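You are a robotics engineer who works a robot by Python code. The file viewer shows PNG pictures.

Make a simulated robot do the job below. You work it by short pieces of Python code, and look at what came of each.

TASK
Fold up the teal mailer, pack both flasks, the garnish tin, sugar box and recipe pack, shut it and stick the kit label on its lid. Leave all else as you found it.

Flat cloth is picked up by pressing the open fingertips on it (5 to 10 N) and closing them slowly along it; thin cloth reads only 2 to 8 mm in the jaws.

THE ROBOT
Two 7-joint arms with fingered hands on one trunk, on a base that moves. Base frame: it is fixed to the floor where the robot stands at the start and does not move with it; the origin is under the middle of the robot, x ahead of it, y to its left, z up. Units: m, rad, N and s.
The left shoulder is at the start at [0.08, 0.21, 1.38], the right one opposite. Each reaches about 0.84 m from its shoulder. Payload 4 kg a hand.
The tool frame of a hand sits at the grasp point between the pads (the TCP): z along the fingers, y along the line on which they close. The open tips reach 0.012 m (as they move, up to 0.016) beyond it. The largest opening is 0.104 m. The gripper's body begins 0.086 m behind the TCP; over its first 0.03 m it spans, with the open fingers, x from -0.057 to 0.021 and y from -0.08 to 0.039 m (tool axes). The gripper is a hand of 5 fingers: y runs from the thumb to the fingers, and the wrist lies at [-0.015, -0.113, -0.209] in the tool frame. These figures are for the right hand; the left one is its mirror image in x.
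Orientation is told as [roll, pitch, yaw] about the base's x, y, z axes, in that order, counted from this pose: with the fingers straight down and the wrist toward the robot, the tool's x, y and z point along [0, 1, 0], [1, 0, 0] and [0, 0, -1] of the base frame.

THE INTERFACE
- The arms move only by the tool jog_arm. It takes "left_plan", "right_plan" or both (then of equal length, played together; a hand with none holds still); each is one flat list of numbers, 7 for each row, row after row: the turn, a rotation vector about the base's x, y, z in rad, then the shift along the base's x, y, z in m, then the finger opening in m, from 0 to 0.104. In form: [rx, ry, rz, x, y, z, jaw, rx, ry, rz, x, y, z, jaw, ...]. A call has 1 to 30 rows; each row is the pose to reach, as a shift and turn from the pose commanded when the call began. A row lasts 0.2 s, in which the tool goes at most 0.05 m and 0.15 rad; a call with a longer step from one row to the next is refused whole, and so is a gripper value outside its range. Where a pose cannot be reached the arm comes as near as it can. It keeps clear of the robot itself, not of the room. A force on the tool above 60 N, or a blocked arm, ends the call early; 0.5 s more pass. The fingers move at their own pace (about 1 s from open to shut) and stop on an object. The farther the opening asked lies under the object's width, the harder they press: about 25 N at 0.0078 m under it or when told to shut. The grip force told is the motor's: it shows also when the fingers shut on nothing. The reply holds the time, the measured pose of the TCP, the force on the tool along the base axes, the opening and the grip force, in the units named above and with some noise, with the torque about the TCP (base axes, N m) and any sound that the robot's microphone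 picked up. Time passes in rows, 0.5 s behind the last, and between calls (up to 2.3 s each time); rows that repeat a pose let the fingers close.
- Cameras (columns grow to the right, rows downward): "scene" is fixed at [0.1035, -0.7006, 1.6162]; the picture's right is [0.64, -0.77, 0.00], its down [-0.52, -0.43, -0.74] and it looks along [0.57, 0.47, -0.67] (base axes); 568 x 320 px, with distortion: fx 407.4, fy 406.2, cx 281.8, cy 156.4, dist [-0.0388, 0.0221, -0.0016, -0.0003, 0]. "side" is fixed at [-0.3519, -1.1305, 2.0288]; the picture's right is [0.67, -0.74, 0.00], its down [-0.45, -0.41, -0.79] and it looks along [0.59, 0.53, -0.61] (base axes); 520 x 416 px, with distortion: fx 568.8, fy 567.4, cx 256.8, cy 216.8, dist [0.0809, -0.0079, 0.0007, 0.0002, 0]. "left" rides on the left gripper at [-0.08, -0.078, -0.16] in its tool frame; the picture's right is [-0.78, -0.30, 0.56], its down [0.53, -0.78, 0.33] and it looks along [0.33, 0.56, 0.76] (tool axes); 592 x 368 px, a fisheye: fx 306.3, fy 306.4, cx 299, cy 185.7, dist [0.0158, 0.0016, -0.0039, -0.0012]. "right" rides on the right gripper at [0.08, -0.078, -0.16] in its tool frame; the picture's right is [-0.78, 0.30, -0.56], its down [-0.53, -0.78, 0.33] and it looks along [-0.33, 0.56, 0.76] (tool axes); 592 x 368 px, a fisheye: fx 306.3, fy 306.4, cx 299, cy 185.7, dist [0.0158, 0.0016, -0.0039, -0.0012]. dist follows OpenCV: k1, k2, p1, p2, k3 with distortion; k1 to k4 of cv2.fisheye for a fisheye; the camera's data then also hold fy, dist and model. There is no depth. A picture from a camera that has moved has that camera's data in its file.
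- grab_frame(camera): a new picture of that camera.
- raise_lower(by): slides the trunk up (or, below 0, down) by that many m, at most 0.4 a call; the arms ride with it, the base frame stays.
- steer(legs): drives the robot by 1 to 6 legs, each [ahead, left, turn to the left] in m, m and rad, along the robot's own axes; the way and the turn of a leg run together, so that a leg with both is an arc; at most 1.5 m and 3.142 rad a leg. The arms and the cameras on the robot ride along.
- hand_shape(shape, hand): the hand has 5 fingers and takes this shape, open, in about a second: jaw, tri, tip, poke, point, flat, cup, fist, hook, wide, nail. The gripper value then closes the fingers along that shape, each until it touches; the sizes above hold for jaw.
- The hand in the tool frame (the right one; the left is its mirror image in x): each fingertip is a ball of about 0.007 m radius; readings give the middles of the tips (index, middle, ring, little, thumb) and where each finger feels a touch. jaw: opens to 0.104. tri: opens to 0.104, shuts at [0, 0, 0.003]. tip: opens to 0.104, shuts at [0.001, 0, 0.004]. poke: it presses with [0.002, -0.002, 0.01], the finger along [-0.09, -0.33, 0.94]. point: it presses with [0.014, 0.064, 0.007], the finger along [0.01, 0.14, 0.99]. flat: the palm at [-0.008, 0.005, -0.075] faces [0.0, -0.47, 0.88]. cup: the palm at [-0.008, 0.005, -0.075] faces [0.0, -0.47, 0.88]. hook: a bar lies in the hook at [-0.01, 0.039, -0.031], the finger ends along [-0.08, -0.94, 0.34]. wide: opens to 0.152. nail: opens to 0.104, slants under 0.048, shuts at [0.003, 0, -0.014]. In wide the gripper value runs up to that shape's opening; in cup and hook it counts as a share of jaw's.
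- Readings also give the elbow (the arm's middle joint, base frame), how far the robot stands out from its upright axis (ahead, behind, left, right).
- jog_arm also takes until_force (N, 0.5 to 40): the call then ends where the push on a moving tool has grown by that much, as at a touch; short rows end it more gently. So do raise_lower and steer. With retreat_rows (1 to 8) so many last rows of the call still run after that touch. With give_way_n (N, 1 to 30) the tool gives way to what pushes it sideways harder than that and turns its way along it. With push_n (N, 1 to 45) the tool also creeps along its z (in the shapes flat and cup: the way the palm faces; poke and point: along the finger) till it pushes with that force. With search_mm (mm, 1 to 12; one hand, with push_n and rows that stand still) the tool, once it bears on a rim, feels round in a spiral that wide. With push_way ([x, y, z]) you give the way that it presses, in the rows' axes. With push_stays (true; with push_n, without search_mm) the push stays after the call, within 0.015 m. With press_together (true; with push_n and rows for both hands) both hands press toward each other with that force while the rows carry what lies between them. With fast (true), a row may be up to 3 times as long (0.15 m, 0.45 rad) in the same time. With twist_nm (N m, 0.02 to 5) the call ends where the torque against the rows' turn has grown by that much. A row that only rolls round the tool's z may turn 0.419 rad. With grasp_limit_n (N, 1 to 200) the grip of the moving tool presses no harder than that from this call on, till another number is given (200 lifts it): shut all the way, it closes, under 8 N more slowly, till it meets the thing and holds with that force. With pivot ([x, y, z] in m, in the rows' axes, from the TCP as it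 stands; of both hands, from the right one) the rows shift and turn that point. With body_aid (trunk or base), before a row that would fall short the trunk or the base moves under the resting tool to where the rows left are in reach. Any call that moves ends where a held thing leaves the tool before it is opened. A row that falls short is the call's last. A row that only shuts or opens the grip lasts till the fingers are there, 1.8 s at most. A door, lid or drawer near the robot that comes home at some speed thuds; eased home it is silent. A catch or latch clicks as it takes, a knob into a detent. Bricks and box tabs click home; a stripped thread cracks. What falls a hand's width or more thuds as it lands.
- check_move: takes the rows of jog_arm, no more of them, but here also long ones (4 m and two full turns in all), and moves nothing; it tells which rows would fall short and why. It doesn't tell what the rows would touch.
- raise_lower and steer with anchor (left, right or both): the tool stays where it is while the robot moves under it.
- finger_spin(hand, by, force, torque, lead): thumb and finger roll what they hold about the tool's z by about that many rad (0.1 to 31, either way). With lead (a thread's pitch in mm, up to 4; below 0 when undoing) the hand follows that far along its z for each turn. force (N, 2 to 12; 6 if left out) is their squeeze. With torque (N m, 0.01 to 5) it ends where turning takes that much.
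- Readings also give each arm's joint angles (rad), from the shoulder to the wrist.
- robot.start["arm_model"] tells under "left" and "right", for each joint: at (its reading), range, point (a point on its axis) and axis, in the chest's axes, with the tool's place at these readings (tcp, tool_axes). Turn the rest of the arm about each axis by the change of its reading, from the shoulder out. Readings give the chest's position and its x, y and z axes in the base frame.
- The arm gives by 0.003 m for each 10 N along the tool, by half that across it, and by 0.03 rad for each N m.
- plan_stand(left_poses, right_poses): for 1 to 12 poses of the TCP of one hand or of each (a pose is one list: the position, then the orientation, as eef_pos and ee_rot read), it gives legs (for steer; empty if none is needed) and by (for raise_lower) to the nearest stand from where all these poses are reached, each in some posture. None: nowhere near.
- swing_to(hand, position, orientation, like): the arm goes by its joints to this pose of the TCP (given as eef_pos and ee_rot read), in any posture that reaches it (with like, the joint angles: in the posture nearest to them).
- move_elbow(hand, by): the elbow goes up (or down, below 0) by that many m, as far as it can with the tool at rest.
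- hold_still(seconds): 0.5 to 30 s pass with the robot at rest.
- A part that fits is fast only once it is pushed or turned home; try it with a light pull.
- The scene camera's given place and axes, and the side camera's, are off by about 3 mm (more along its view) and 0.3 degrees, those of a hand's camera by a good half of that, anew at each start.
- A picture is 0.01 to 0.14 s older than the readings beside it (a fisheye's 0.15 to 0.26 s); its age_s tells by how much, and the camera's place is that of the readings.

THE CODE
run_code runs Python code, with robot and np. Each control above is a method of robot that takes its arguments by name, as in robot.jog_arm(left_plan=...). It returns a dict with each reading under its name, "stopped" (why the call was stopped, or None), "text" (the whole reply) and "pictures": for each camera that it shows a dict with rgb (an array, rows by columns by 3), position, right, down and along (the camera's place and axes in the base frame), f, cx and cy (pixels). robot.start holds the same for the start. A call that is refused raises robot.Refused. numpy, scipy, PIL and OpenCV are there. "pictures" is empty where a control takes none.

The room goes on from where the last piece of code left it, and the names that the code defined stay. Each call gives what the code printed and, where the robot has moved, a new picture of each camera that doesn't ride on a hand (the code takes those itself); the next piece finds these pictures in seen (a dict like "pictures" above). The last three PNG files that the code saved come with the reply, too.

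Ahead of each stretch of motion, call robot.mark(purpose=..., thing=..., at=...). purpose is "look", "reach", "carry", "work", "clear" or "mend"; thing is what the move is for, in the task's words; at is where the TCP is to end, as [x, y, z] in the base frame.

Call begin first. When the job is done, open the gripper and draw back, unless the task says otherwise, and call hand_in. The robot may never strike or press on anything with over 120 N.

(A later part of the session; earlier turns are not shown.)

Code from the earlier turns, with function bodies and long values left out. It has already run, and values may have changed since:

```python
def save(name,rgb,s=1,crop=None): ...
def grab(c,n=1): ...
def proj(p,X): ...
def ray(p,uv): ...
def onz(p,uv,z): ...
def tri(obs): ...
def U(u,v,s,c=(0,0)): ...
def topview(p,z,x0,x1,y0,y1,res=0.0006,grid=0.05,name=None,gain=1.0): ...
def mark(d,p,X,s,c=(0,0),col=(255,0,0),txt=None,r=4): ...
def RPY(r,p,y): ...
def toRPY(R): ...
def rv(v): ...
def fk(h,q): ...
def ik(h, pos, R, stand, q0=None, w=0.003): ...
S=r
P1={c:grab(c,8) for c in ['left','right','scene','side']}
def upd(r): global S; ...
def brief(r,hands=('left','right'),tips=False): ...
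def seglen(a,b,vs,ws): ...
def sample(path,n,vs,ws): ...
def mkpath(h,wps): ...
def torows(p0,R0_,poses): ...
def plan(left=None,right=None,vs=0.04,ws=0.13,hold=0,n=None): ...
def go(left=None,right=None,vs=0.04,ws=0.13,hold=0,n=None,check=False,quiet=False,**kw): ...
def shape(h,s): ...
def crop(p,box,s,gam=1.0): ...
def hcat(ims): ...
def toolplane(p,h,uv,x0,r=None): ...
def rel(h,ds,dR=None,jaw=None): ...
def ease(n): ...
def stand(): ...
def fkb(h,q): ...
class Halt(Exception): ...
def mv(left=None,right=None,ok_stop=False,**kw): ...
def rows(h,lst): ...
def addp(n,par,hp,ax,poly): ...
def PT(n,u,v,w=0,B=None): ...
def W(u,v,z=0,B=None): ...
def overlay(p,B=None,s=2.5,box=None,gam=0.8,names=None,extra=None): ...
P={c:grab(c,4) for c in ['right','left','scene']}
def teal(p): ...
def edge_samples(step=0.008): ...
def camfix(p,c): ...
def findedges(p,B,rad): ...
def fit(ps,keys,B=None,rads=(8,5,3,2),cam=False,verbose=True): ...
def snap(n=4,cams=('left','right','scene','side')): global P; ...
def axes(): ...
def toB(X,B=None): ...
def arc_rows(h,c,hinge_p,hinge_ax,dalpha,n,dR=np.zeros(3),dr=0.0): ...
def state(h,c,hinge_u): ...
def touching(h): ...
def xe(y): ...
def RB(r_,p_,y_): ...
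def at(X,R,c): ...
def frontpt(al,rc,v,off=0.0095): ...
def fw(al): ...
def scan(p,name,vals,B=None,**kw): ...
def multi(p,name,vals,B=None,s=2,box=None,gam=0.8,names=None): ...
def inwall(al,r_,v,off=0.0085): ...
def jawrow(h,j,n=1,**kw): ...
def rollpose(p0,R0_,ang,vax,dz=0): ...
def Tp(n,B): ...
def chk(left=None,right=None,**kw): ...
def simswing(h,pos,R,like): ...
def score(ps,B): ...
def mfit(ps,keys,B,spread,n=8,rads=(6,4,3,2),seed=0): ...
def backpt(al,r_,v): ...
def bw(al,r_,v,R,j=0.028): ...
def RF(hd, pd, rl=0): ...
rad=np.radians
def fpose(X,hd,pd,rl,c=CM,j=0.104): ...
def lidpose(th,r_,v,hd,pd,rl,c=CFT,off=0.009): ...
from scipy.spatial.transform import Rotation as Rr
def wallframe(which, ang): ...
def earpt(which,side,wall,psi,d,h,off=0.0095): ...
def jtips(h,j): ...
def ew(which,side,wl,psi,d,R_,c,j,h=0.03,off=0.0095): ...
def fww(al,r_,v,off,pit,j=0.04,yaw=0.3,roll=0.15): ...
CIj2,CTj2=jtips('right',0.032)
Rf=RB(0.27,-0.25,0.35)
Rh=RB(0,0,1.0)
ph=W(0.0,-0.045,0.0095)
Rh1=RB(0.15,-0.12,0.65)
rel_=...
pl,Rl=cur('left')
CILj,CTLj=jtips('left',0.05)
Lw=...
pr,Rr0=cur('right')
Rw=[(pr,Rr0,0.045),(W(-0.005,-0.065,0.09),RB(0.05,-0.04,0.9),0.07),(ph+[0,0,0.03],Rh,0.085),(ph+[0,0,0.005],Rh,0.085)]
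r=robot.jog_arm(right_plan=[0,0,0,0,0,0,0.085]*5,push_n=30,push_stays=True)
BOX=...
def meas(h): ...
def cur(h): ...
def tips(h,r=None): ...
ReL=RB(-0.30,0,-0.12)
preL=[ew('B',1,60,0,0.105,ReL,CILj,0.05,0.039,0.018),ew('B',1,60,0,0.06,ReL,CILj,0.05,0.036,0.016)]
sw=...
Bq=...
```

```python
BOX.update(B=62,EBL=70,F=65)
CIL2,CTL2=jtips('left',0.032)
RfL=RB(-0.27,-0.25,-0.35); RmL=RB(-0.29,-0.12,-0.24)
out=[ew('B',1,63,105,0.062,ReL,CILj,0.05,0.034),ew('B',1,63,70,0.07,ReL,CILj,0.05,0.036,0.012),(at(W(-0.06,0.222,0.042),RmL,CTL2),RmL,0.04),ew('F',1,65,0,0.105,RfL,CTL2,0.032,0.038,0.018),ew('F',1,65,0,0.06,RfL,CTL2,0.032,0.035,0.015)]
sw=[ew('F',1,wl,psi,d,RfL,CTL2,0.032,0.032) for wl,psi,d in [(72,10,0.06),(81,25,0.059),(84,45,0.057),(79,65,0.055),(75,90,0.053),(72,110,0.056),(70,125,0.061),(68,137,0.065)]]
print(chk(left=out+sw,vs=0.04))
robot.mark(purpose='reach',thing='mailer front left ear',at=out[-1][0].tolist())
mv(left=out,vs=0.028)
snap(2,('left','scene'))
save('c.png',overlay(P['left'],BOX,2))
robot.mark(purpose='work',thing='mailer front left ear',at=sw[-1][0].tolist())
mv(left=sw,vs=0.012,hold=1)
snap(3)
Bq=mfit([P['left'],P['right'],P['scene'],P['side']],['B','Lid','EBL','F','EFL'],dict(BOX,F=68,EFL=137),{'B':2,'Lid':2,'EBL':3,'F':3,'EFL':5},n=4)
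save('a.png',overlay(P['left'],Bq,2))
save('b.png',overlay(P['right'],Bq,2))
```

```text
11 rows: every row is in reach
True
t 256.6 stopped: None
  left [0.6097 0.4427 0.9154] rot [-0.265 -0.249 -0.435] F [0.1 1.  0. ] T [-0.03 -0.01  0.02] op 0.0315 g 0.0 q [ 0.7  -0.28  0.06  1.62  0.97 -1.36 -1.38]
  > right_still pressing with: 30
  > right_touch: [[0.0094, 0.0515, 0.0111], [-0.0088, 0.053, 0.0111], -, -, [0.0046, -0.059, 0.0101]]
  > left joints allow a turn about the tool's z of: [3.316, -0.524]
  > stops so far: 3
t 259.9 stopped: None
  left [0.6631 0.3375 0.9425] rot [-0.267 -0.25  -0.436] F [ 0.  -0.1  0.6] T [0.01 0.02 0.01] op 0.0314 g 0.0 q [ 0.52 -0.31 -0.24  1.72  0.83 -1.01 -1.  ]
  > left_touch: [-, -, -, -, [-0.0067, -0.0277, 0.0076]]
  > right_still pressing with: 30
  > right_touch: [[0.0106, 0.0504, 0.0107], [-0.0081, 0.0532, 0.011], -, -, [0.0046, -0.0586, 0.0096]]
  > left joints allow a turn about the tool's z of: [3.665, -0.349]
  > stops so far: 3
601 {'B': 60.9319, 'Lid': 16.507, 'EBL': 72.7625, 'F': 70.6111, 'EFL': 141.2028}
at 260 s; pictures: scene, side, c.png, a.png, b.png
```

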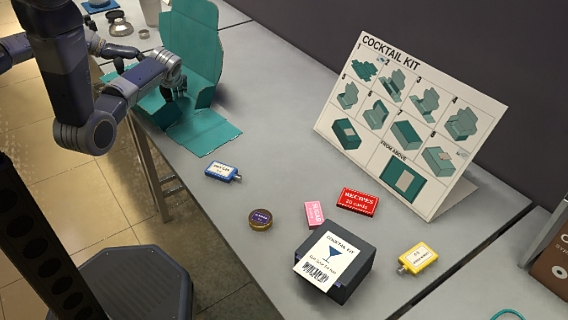

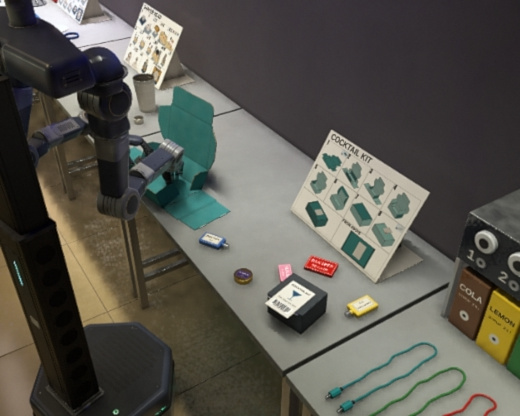

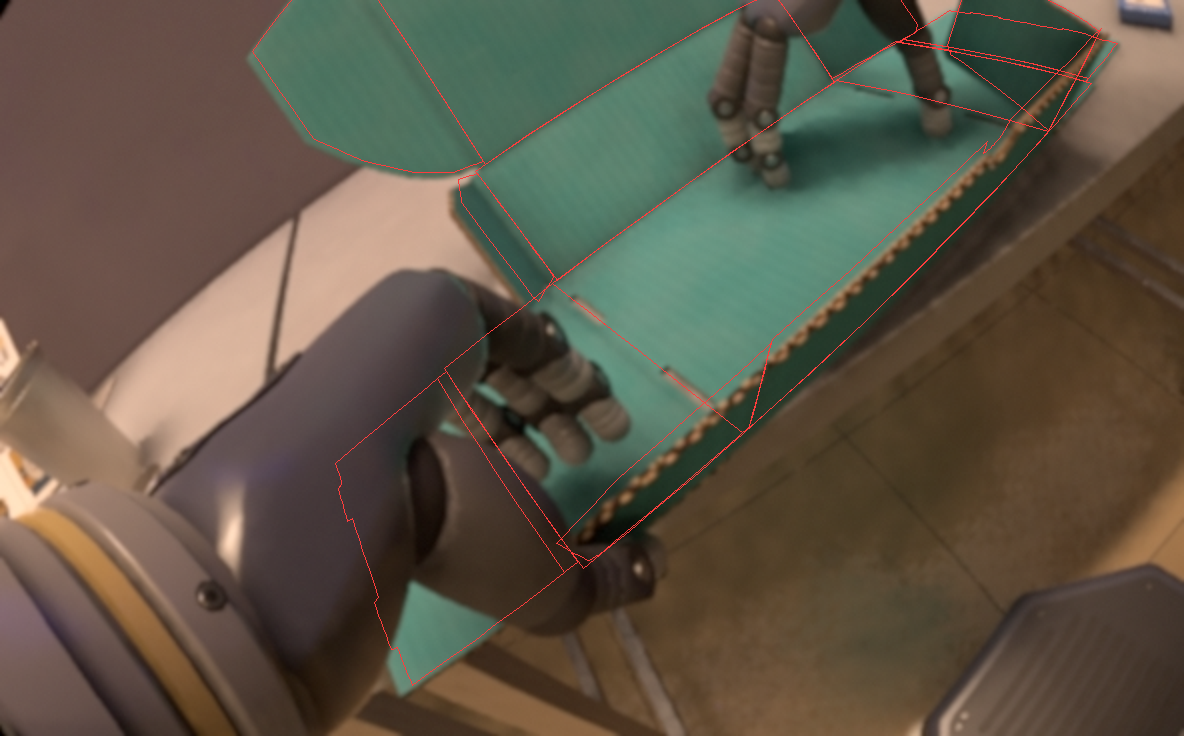

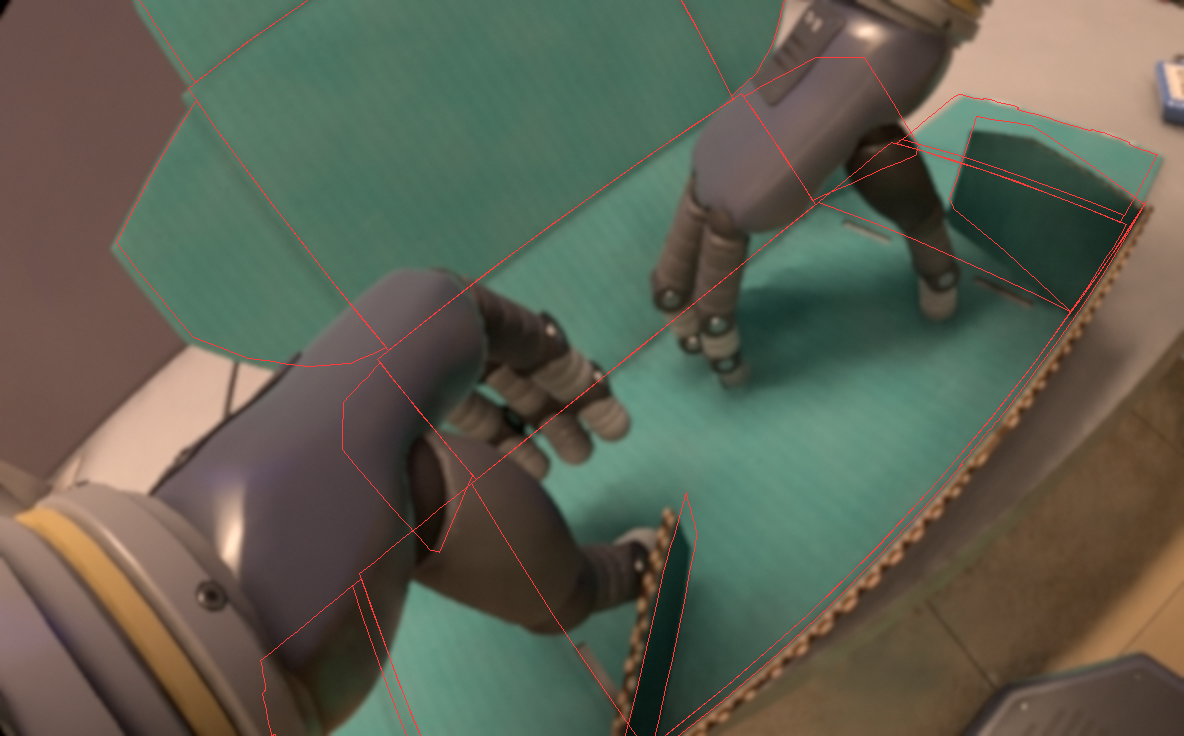

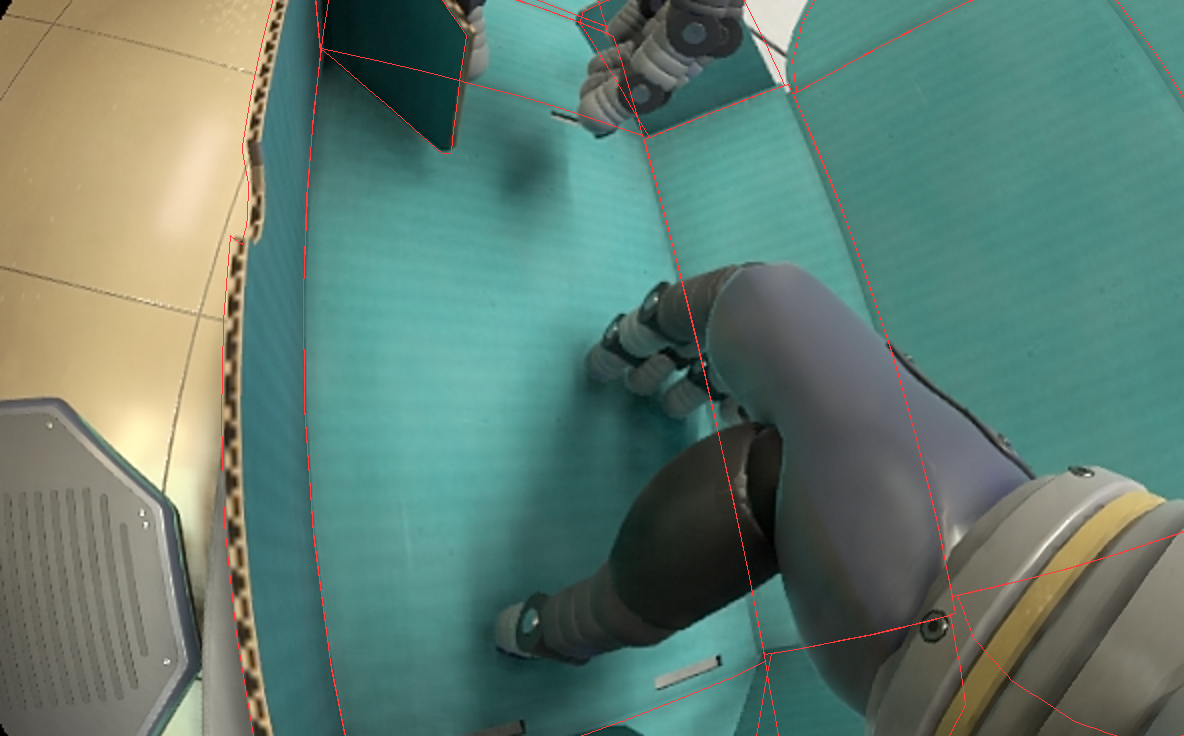

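```python
BOX.update(B=61,Lid=17,EBL=71,F=70,EFL=73)
def RS(s,beta,lam=0,B=None):
    ex,ey,ez=axes() if B is None else (np.array([np.cos(B['yaw']),np.sin(B['yaw']),0]),np.array([-np.sin(B['yaw']),np.cos(B['yaw']),0]),np.array([0,0,1.]))
    b=rad(beta); l=rad(lam); o=s*ey
    z=-(o*np.cos(b)+ez*np.sin(b)); y=-o*np.sin(b)+ez*np.cos(b)
    z=z*np.cos(l)+ex*np.sin(l)
    return np.column_stack([np.cross(y,z),y,z])
L1=0.0808
def sidept(s,S_,phi,d,u,off=0.0):
    # point on the inner panel, d from the strip's middle; off = along the outer normal from the mid-plane
    a=rad(S_); b=rad(S_+phi)
    w=L1*np.cos(a)+d*np.cos(b)+off*np.sin(b); z=L1*np.sin(a)+d*np.sin(b)-off*np.cos(b)
    return W(u,s*(0.1255+w),z-0.0013)
p_=P1['scene'] if 'scene' in P1 else P['scene']
for nm,uv in [('cup base',(155,26)),('ring',(144,34)),('funnel',(121,25)),('allen',(100,46))]:
    print(nm,onz(P['scene'],uv,0.885).round(3))
st=stand(); print(st)
q0=np.array(S['left_joint angles'])
for zs in (1.30,1.35):
  for lam in (15,30):
    print('zs',zs,'lam',lam); q=q0
    for S_,ph_,u,be in [(-3,0,-0.066,45),(14,12,-0.02,45),(10,40,-0.01,55),(8,70,-0.01,75),(8,130,-0.01,112),(60,65,-0.01,108)]:
        R_=RS(1,be,lam); X=sidept(1,S_,ph_,0.063,u)
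        q,e1,e2,el=ik('left',X,R_,(st[0],st[1],st[2],zs),q)
        print('  ',S_,ph_,X.round(3),q.round(2),round(e1,4),round(e2,3),el.round(2),(X+R_@np.array([0.015,-0.113,-0.209])).round(2))
```

```text
cup base [[1.001 0.725 0.885]]
ring [[0.927 0.7   0.885]]
funnel [[0.917 0.844 0.885]]
allen [[0.759 0.748 0.885]]
(0.2759, 0.2236, np.float64(0.0027999926827010873), 1.4116)
zs 1.3 lam 15
   -3 0 [0.637 0.535 0.874] [ 1.25  0.62 -0.92  0.68  1.73 -2.01 -2.3 ] 0.0002 0.002 [0.39 0.6  1.05] [0.62 0.76 0.94]
   14 12 [0.682 0.523 0.929] [ 1.18  0.66 -0.87  0.81  1.83 -1.96 -2.09] 0.0 0.0 [0.41 0.6  1.06] [0.66 0.75 0.99]
   10 40 [0.691 0.507 0.944] [ 1.23  0.62 -0.9   1.08  1.72 -1.87 -1.95] 0.0 0.0 [0.4  0.6  1.05] [0.67 0.72 1.05]
   8 70 [0.688 0.48  0.955] [ 1.29  0.55 -1.    1.5   1.43 -1.77 -1.75] 0.0 0.0 [0.38 0.58 1.04] [0.66 0.65 1.12]
   8 130 [0.683 0.42  0.935] [ 1.09  0.5  -1.31  1.89  0.72 -1.68 -1.33] 0.0 0.0 [0.4  0.57 1.03] [0.65 0.45 1.17]
   60 65 [0.681 0.392 1.003] [ 0.9   0.65 -1.13  1.98  0.92 -1.79 -1.12] 0.0 0.0 [0.45 0.58 1.06] [0.64 0.44 1.23]
zs 1.3 lam 30
   -3 0 [0.637 0.535 0.874] [ 1.36  0.44 -0.7   0.82  1.6  -2.01 -2.39] 0.0001 0.001 [0.37 0.55 1.02] [0.56 0.76 0.93]
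   14 12 [0.682 0.523 0.929] [ 1.27  0.46 -0.67  0.98  1.71 -1.93 -2.18] 0.0 0.0 [0.38 0.55 1.02] [0.61 0.74 0.98]
   10 40 [0.691 0.507 0.944] [ 1.29  0.41 -0.7   1.23  1.59 -1.86 -2.09] 0.0 0.0 [0.37 0.54 1.02] [0.62 0.71 1.03]
   8 70 [0.688 0.48  0.955] [ 1.32  0.3  -0.77  1.63  1.28 -1.8  -1.99] 0.0 0.0 [0.36 0.51 1.01] [0.61 0.65 1.11]
   8 130 [0.683 0.42  0.935] [ 1.1   0.01 -0.99  2.03  0.39 -1.66 -1.92] 0.0001 0.0 [0.34 0.43 1.  ] [0.59 0.46 1.15]
   60 65 [0.681 0.392 1.003] [ 0.9   0.26 -0.94  2.14  0.6  -1.79 -1.55] 0.0 0.0 [0.38 0.5  1.01] [0.59 0.45 1.22]
zs 1.35 lam 15
   -3 0 [0.637 0.535 0.874] [ 1.03  0.67 -0.66  0.32  1.52 -2.01 -2.56] 0.0003 0.003 [0.43 0.59 1.1 ] [0.62 0.76 0.94]
   14 12 [0.682 0.523 0.929] [ 1.    0.65 -0.61  0.56  1.6  -2.   -2.3 ] 0.0 0.0 [0.44 0.58 1.1 ] [0.66 0.75 0.99]
   10 40 [0.691 0.507 0.944] [ 1.07  0.55 -0.64  0.91  1.5  -1.92 -2.12] 0.0 0.0 [0.41 0.57 1.09] [0.67 0.72 1.05]
   8 70 [0.688 0.48  0.955] [ 1.11  0.4  -0.71  1.39  1.21 -1.83 -1.92] 0.0 0.0 [0.39 0.53 1.07] [0.66 0.65 1.12]
   8 130 [0.683 0.42  0.935] [ 0.94  0.19 -1.    1.79  0.44 -1.67 -1.63] 0.0 0.0 [0.37 0.48 1.05] [0.65 0.45 1.17]
   60 65 [0.681 0.392 1.003] [ 0.8   0.35 -0.93  1.92  0.63 -1.82 -1.39] 0.0 0.0 [0.41 0.51 1.06] [0.64 0.44 1.23]
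zs 1.35 lam 30
   -3 0 [0.637 0.535 0.874] [ 1.15  0.49 -0.41  0.52  1.39 -2.01 -2.63] 0.0002 0.002 [0.4  0.55 1.08] [0.56 0.76 0.93]
   14 12 [0.682 0.523 0.929] [ 1.07  0.46 -0.38  0.76  1.5  -1.98 -2.37] 0.0 0.0 [0.41 0.54 1.07] [0.61 0.74 0.98]
   10 40 [0.691 0.507 0.944] [ 1.08  0.37 -0.4   1.06  1.41 -1.91 -2.27] 0.0 0.0 [0.39 0.52 1.06] [0.62 0.71 1.03]
   8 70 [0.688 0.48  0.955] [ 1.07  0.2  -0.45  1.51  1.13 -1.82 -2.18] 0.0 0.0 [0.37 0.48 1.05] [0.61 0.65 1.11]
   8 130 [0.683 0.42  0.935] [ 0.82 -0.1  -0.66  1.92  0.34 -1.51 -2.06] 0.0 0.0 [0.32 0.41 1.05] [0.59 0.46 1.15]
   60 65 [0.681 0.392 1.003] [ 0.75  0.04 -0.71  2.07  0.44 -1.69 -1.8 ] 0.0 0.0 [0.34 0.44 1.05] [0.59 0.45 1.22]
at 260 s; pictures: none, as the robot has not moved
```

```python
Rhk=Rr.from_euler('z',rad(32)).as_matrix()@RS(1,47,0)
Xhk=W(-0.066,0.272,-0.017); dirh=Rhk[:,2].copy(); dirh[2]=0; dirh/=np.linalg.norm(dirh)
def slerp(Ra,Rb,f): return (Rr.from_matrix(Ra)*Rr.from_rotvec(f*(Rr.from_matrix(Ra).inv()*Rr.from_matrix(Rb)).as_rotvec())).as_matrix()
out=[ew('F',1,70,105,0.062,RfL,CTL2,0.032,0.034),ew('F',1,70,70,0.066,RfL,CTL2,0.032,0.038,0.012),(at(W(-0.075,0.25,0.05),slerp(RfL,Rhk,0.4),CTL2),slerp(RfL,Rhk,0.4),0.04)]
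robot.mark(purpose='reach',thing='mailer left side panel',at=at(Xhk,Rhk,CTLj).tolist())
mv(left=out,vs=0.03,quiet=True)
r=robot.raise_lower(by=-0.075,anchor='both'); upd(r); brief(r)
app=[(at(Xhk-dirh*0.045+[0,0,0.03],slerp(RfL,Rhk,0.9),CTLj),slerp(RfL,Rhk,0.9),0.05),(at(Xhk-dirh*0.035,Rhk,CTLj),Rhk,0.05)]
print(chk(left=app+[(at(Xhk,Rhk,CTLj),Rhk,0.05),(at(sidept(1,13,13,0.062,-0.018,0.009),RS(1,48,22),CTLj),RS(1,48,22),0.05)]))
mv(left=app,vs=0.03)
snap(3)
Bq=mfit([P['left'],P['right'],P['scene'],P['side']],['B','EBL','F','EFL','x','y','yaw'],BOX,{'B':2,'EBL':3,'F':3,'EFL':3,'x':0.001,'y':0.001,'yaw':0.003},n=3)
save('a.png',overlay(P['left'],Bq,2))
save('b.png',overlay(P['right'],Bq,2))
print([toB(t,Bq).round(3) for t in tips('left')])
```

```text
t 263.5 stopped: None
  left [0.642  0.5062 0.9456] rot [-0.22  -0.466 -0.66 ] F [ 0.  -0.3 -0.1] T [ 0.   -0.04  0.  ] op 0.039 g 0.2 q [ 0.78  0.04  0.18  1.59  1.12 -1.81 -1.4 ]
  right [0.6794 0.2155 0.8927] rot [-0.007 -0.013  0.912] F [-0.8 -1.4 27.8] T [-0.04  0.02 -0.09] op 0.0855 g 2.7 q [-0.07  0.01 -0.3   1.71  0.35 -1.15 -0.59]
  > right_still pressing with: 30
  > right_touch: [[0.0103, 0.052, 0.0108], [-0.0079, 0.0527, 0.0107], -, -, [0.0036, -0.0591, 0.009]]
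  > stops so far: 3
8 rows: every row is in reach
True
t 265.7 stopped: None
  left [0.6304 0.5492 0.8933] rot [ 0.003 -0.748 -1.095] F [-0.3  0.9  0.2] T [ 0.02 -0.01  0.02] op 0.048 g 0.0 q [ 1.22  0.34 -0.28  0.91  1.3  -1.99 -2.03]
  > right_still pressing with: 30
  > right_touch: [[0.0095, 0.0507, 0.0113], [-0.0075, 0.0525, 0.0114], -, -, [0.0035, -0.0593, 0.009]]
  > left joints allow a turn about the tool's z of: [1.222, -3.491]
  > stops so far: 3
661 {'B': 60.0866, 'EBL': 75.5879, 'F': 66.7387, 'EFL': 67.2978, 'x': 0.6791, 'y': 0.2619, 'yaw': -0.082}
[array([-0.064,  0.258,  0.028]), array([-0.049,  0.266,  0.029]), array([-0.035,  0.278,  0.032]), array([-0.028,  0.29 ,  0.042]), array([-0.083,  0.301, -0.014])]
at 266 s; pictures: scene, side, a.png, b.png
```

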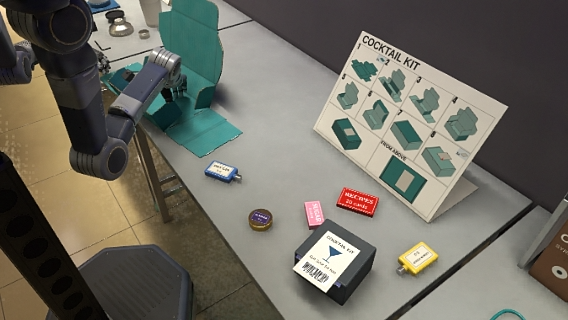

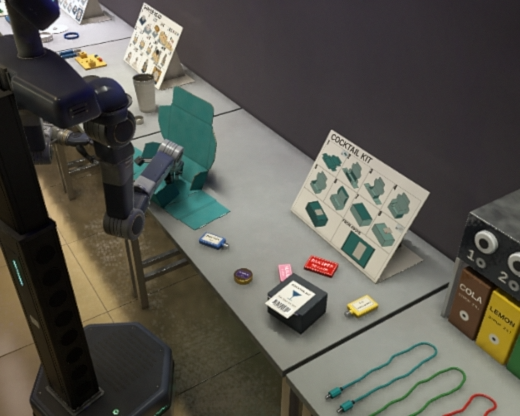

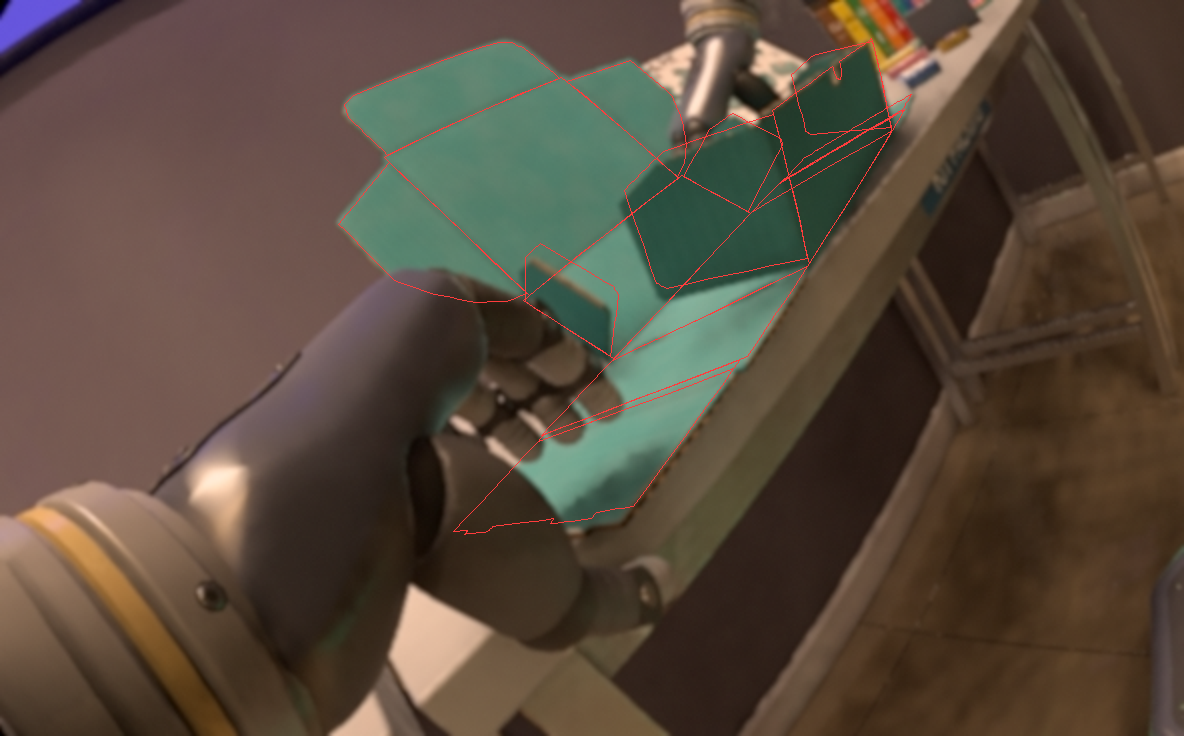

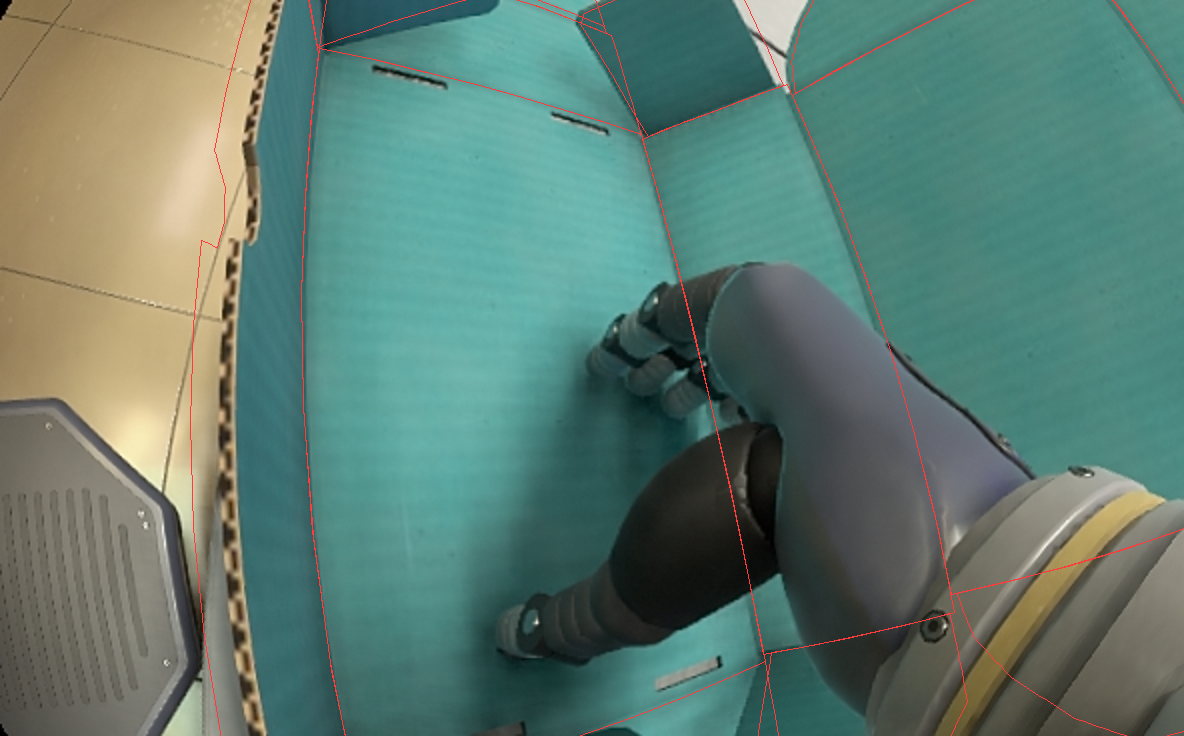

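```python
Xhk=W(-0.0675,0.274,-0.0175)
mv(left=[(at(Xhk,Rhk,CTLj),Rhk,0.05)],vs=0.01,until_force=4,ok_stop=True)
Rp=RS(1,48,22)
lift=[(at(W(-0.0665,0.272,0.012),Rhk,CTLj),Rhk,0.05),(at(sidept(1,10,9,0.064,-0.05,0.0095),slerp(Rhk,Rp,0.5),CTLj),slerp(Rhk,Rp,0.5),0.045),(at(sidept(1,13,13,0.061,-0.018,0.0095),Rp,jtips('left',0.036)[1]),Rp,0.036)]
robot.mark(purpose='work',thing='mailer left side panel',at=lift[-1][0].tolist())
mv(left=lift,vs=0.012,ws=0.06)
snap(3)
Bq=mfit([P['left'],P['scene'],P['side']],['SL','ML','IL'],dict(BOX,SL=13,ML=7,IL=7),{'SL':3,'ML':3,'IL':3},n=3)
save('a.png',overlay(P['left'],Bq,2))
save('b.png',overlay(P['right'],Bq,2))
print([toB(t,Bq).round(3) for t in tips('left')])
```

```text
t 267.5 stopped: None
  left [0.647  0.5213 0.8882] rot [-0.001 -0.749 -1.103] F [-0.2  1.3 -1.2] T [0.02 0.08 0.  ] op 0.0484 g 0.1 q [ 1.16  0.29 -0.28  0.96  1.32 -1.92 -2.  ]
  > left_touch: [-, -, -, -, [0.0012, -0.0317, -0.0263]]
  > right_still pressing with: 30
  > right_touch: [[0.009, 0.0519, 0.0108], [-0.0076, 0.0521, 0.0122], -, -, [0.0033, -0.0583, 0.0083]]
  > left joints allow a turn about the tool's z of: [1.222, -4.538]
  > stops so far: 3
t 270.0 stopped: None
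  left [0.6812 0.5069 0.9367] rot [ 0.382 -0.739 -1.658] F [-1.4  0.7 -1.2] T [-0.02 -0.02 -0.01] op 0.035 g 0.1 q [ 1.03  0.45 -0.38  0.91  1.46 -2.02 -2.19]
  > left_touch: [-, -, -, -, [-0.0002, -0.0267, -0.0266]]
  > right_still pressing with: 30
  > right_touch: [[0.0099, 0.052, 0.0104], [-0.0085, 0.0521, 0.0111], -, -, [0.0039, -0.0589, 0.0092]]
  > left joints allow a turn about the tool's z of: [1.047, -4.712]
  > stops so far: 3
613 {'SL': 16.399, 'ML': -62.5551, 'IL': 77.3839}
[array([-0.023,  0.222,  0.067]), array([-0.007,  0.227,  0.071]), array([0.007, 0.232, 0.078]), array([0.015, 0.243, 0.092]), array([-0.018,  0.262,  0.033])]
at 270 s; pictures: scene, side, a.png, b.png
```

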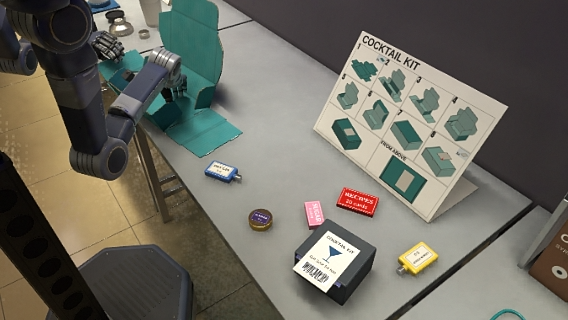

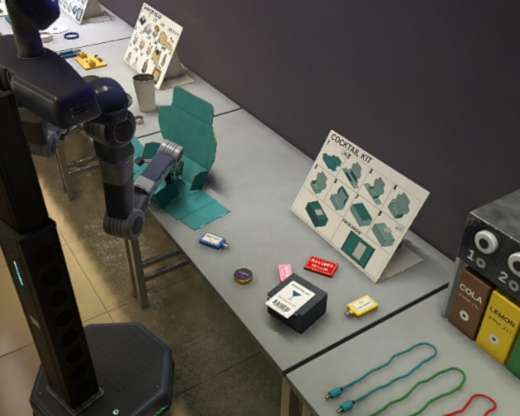

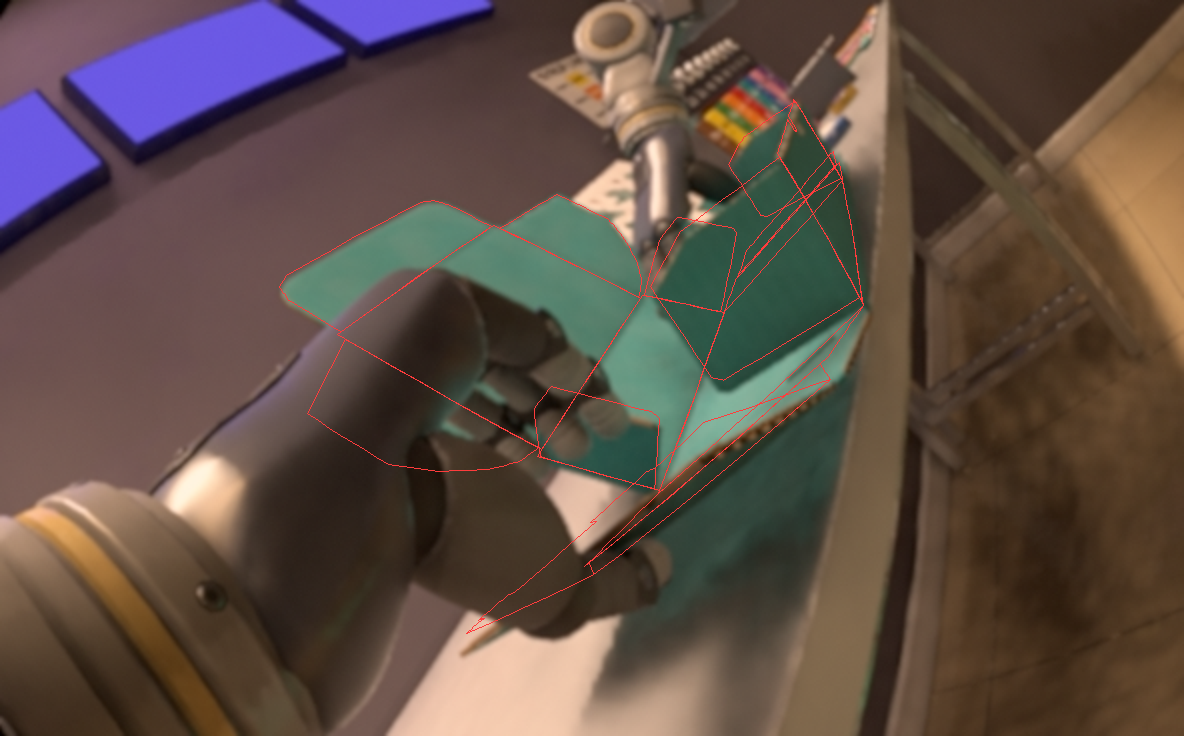

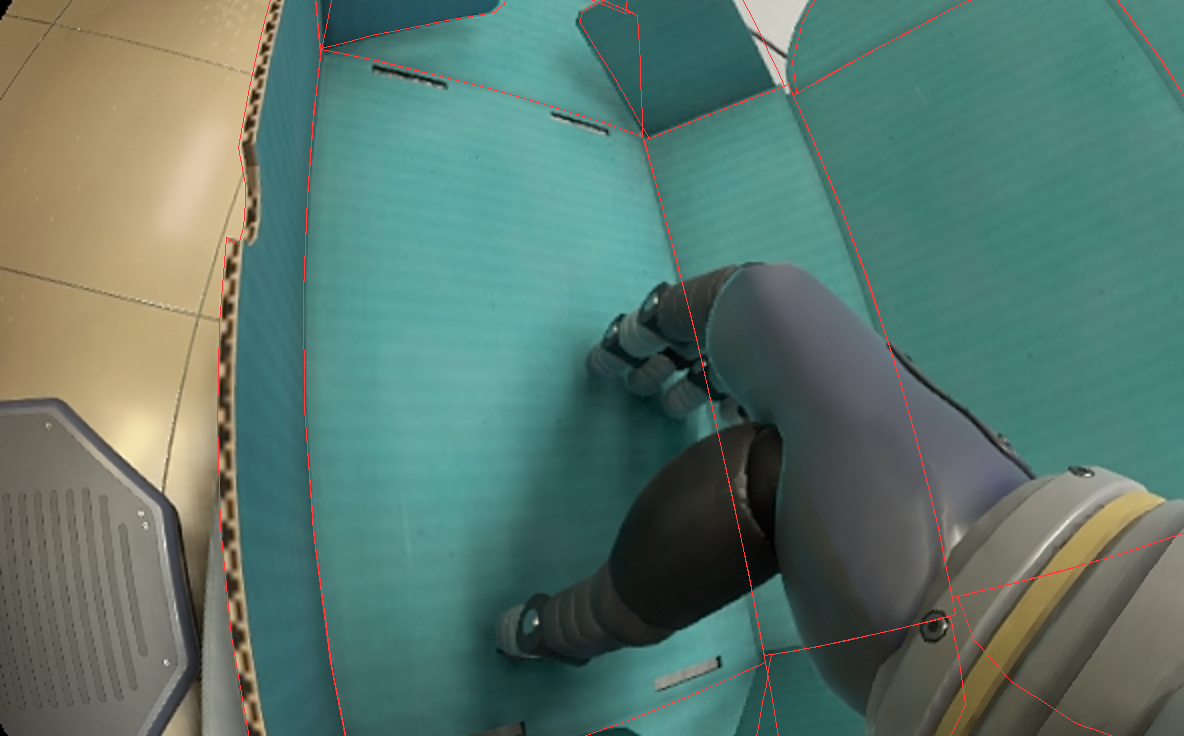

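```python
dP=0.058
def sp(s,S_,phi,be,lam=22,u=-0.015,j=0.0,d=None): 
    R_=RS(s,be,lam); return (sidept(s,S_,phi,d or dP,u)-R_[:,2]*0.003,R_,j)
g=sp(1,16,16,49,j=0.012)
robot.mark(purpose='work',thing='mailer left inner wall',at=sp(1,8,100,95)[0].tolist())
mv(left=[g],n=3,quiet=True,grasp_limit_n=20)
jawrow('left',0.0,1); brief(S,hands=('left',),tips=True)
snap(2,('left',)); save('c.png',P['left']['rgb'],2)
print(toB(meas('left')[0],BOX).round(4),[toB(t,BOX).round(3) for t in tips('left')])
```

```text
t 271.8 stopped: None
  left [0.6847 0.5158 0.9384] rot [ 0.387 -0.715 -1.65 ] F [-1.3  0.2  0.4] T [-0.08 -0.02 -0.02] op 0.0112 g 20.0 q [ 1.03  0.48 -0.38  0.9   1.44 -2.01 -2.2 ]
  > left_mean force: [-2.08, -0.42, 0.13]
  > left_touch: [[-0.0069, 0.0068, 0.0038], [0.0108, 0.0051, 0.0039], [0.0276, 0.0036, 0.0023], -, [-0.0021, 0.0014, -0.0016]]
  > right_mean force: [-1.12, -0.9, 29.99]
  > right_still pressing with: 30
  > right_touch: [[0.0102, 0.053, 0.0116], [-0.0077, 0.0518, 0.0109], -, -, [0.0033, -0.0596, 0.009]]
  > left joints allow a turn about the tool's z of: [1.047, -4.712]
  > stops so far: 3
t 271.8 stopped: None
  left [0.6847 0.5158 0.9384] rot [ 0.387 -0.715 -1.65 ] F [-1.3  0.2  0.4] T [-0.08 -0.02 -0.02] op 0.0112 g 20.0 q [ 1.03  0.48 -0.38  0.9   1.44 -2.01 -2.2 ]
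    tips [[-0.0062, 0.0105, 0.0032], [0.0116, 0.0093, 0.0023], [0.0271, 0.0085, 0.0006], [0.0432, 0.011, -0.0119], [-0.0029, -0.0029, -0.0016]]
  > left_mean force: [-2.08, -0.42, 0.13]
  > left_touch: [[-0.0069, 0.0068, 0.0038], [0.0108, 0.0051, 0.0039], [0.0276, 0.0036, 0.0023], -, [-0.0021, 0.0014, -0.0016]]
  > right_mean force: [-1.12, -0.9, 29.99]
  > right_still pressing with: 30
  > right_touch: [[0.0102, 0.053, 0.0116], [-0.0077, 0.0518, 0.0109], -, -, [0.0033, -0.0596, 0.009]]
  > left joints allow a turn about the tool's z of: [1.047, -4.712]
  > stops so far: 3
[-0.0166  0.2538  0.0554] [array([-0.021,  0.242,  0.058]), array([-0.005,  0.248,  0.063]), array([0.009, 0.254, 0.068]), array([0.019, 0.264, 0.083]), array([-0.02 ,  0.256,  0.054])]
at 272 s; pictures: scene, side, c.png
```

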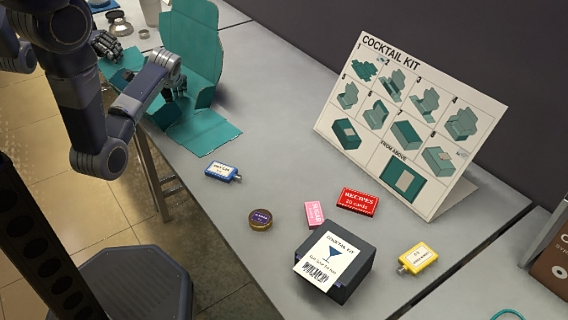

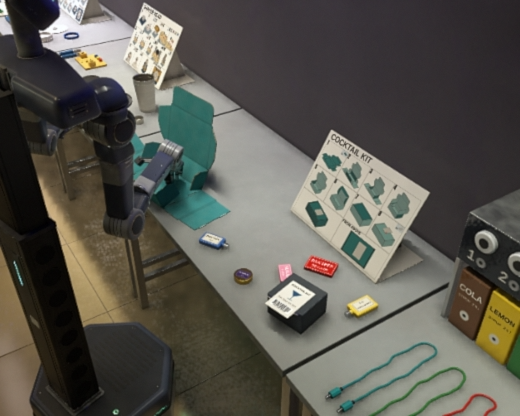

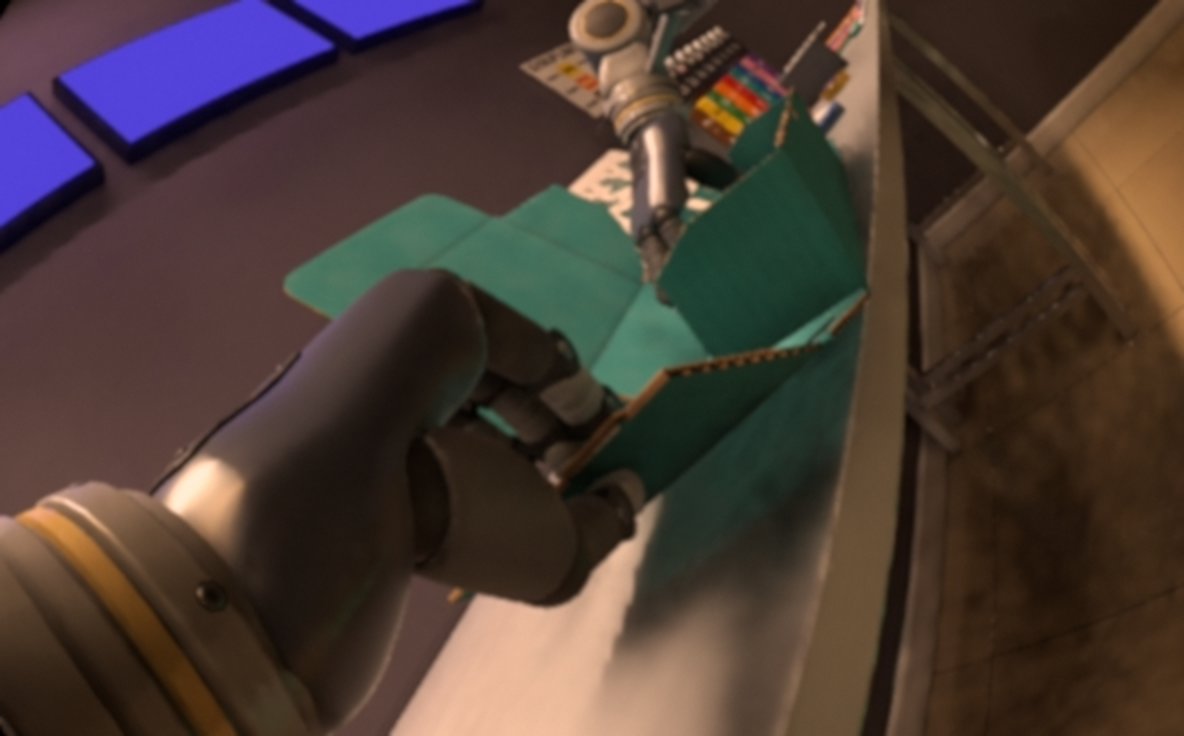

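```python
snap(3)
Bq=mfit([P['left'],P['scene'],P['side']],['SL','IL'],dict(BOX,SL=14,ML=13,IL=13,F=70,EFL=67),{'SL':3,'IL':5},n=4)
save('a.png',overlay(P['left'],Bq,2))
Xp=(tips('left')[0]+tips('left')[1])/4+tips('left')[4]/2; xb=toB(Xp,BOX); print(xb)
a=rad(Bq['SL']); dv=np.array([xb[1]-0.1255-L1*np.cos(a),xb[2]+0.0013-L1*np.sin(a)]); print(np.linalg.norm(dv),np.degrees(np.arctan2(dv[1],dv[0])))
```

```text
651 {'SL': 17.6913, 'IL': 2.3036}
[-0.0165  0.2508  0.0573]
0.05908307232507126 35.14360015571368
at 272 s; pictures: a.png
```

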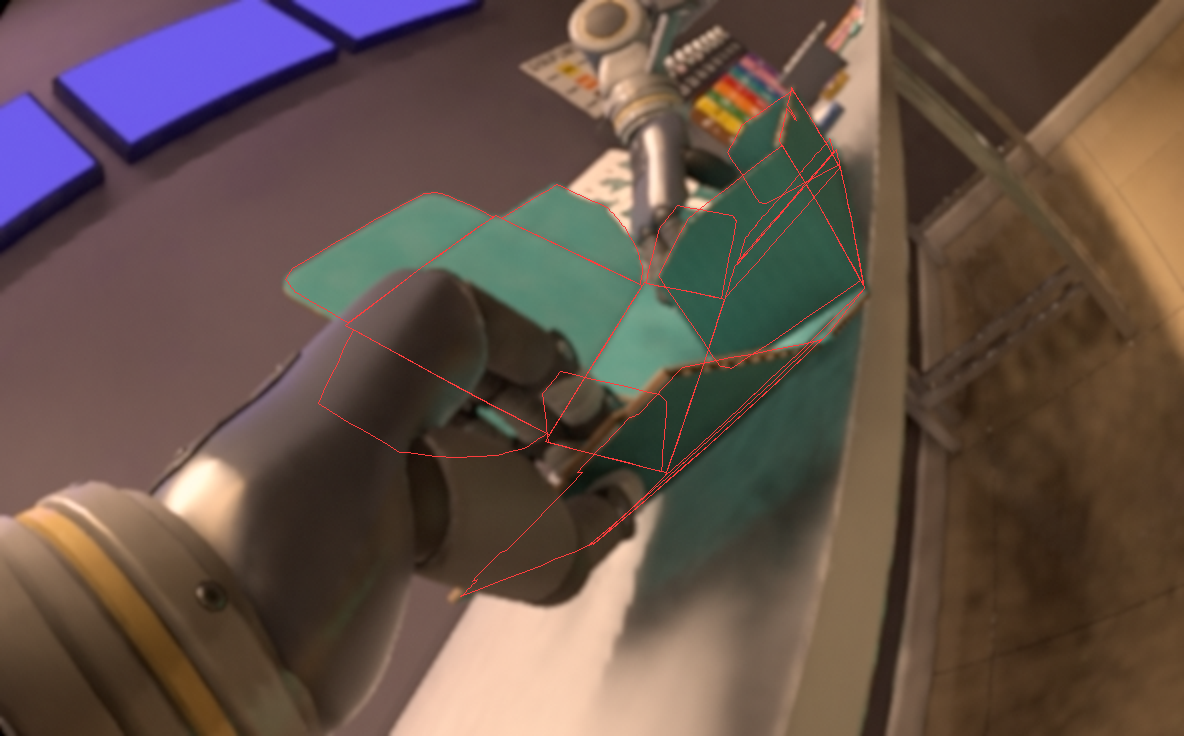

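```python
cp=np.array([0,0.0035,0.0005]); dP=0.059
def sp(s,S_,phi,be,lam=22,u=-0.0165,j=0.0,d=None): 
    R_=RS(s,be,lam); return (at(sidept(s,S_,phi,d or dP,u),R_,cp),R_,j)
w1=[sp(1,15,30,56),sp(1,12,50,67),sp(1,11,70,80),sp(1,10,95,96)]
robot.mark(purpose='work',thing='mailer left inner wall',at=w1[-1][0].tolist())
mv(left=w1,vs=0.008,ws=0.07,until_force=16,ok_stop=True)
snap(3)
Bq=mfit([P['left'],P['right'],P['scene'],P['side']],['SL','IL','x','y','yaw'],dict(BOX,SL=10,ML=48,IL=48,F=70,EFL=70),{'SL':3,'IL':5,'x':0.001,'y':0.002,'yaw':0.005},n=4)
save('a.png',overlay(P['left'],Bq,2))
save('b.png',overlay(P['right'],Bq,2))
```

```text
t 274.9 stopped: None
  left [0.6796 0.4581 0.9551] rot [ 0.383  0.112 -1.662] F [-4.8  3.8  1.9] T [ 0.1  -0.02 -0.2 ] op 0.0079 g 20.0 q [ 0.95  0.16 -0.59  1.82  0.75 -1.81 -1.94]
  > left_touch: [[-0.0046, 0.0025, 0.0024], [0.0108, 0.0039, 0.0022], [0.0289, 0.0055, 0.0012], [0.0413, 0.0077, -0.0076], [-0.0012, 0.0007, 0.0012]]
  > right_still pressing with: 30
  > right_touch: [[0.0098, 0.0518, 0.0112], [-0.0081, 0.0532, 0.0113], -, -, [0.0041, -0.059, 0.0086]]
  > left joints allow a turn about the tool's z of: [3.491, -2.443]
  > stops so far: 3
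667 {'SL': 5.4347, 'IL': 53.2407, 'x': 0.6797, 'y': 0.2624, 'yaw': -0.0827}
at 275 s; pictures: scene, side, a.png, b.png
```

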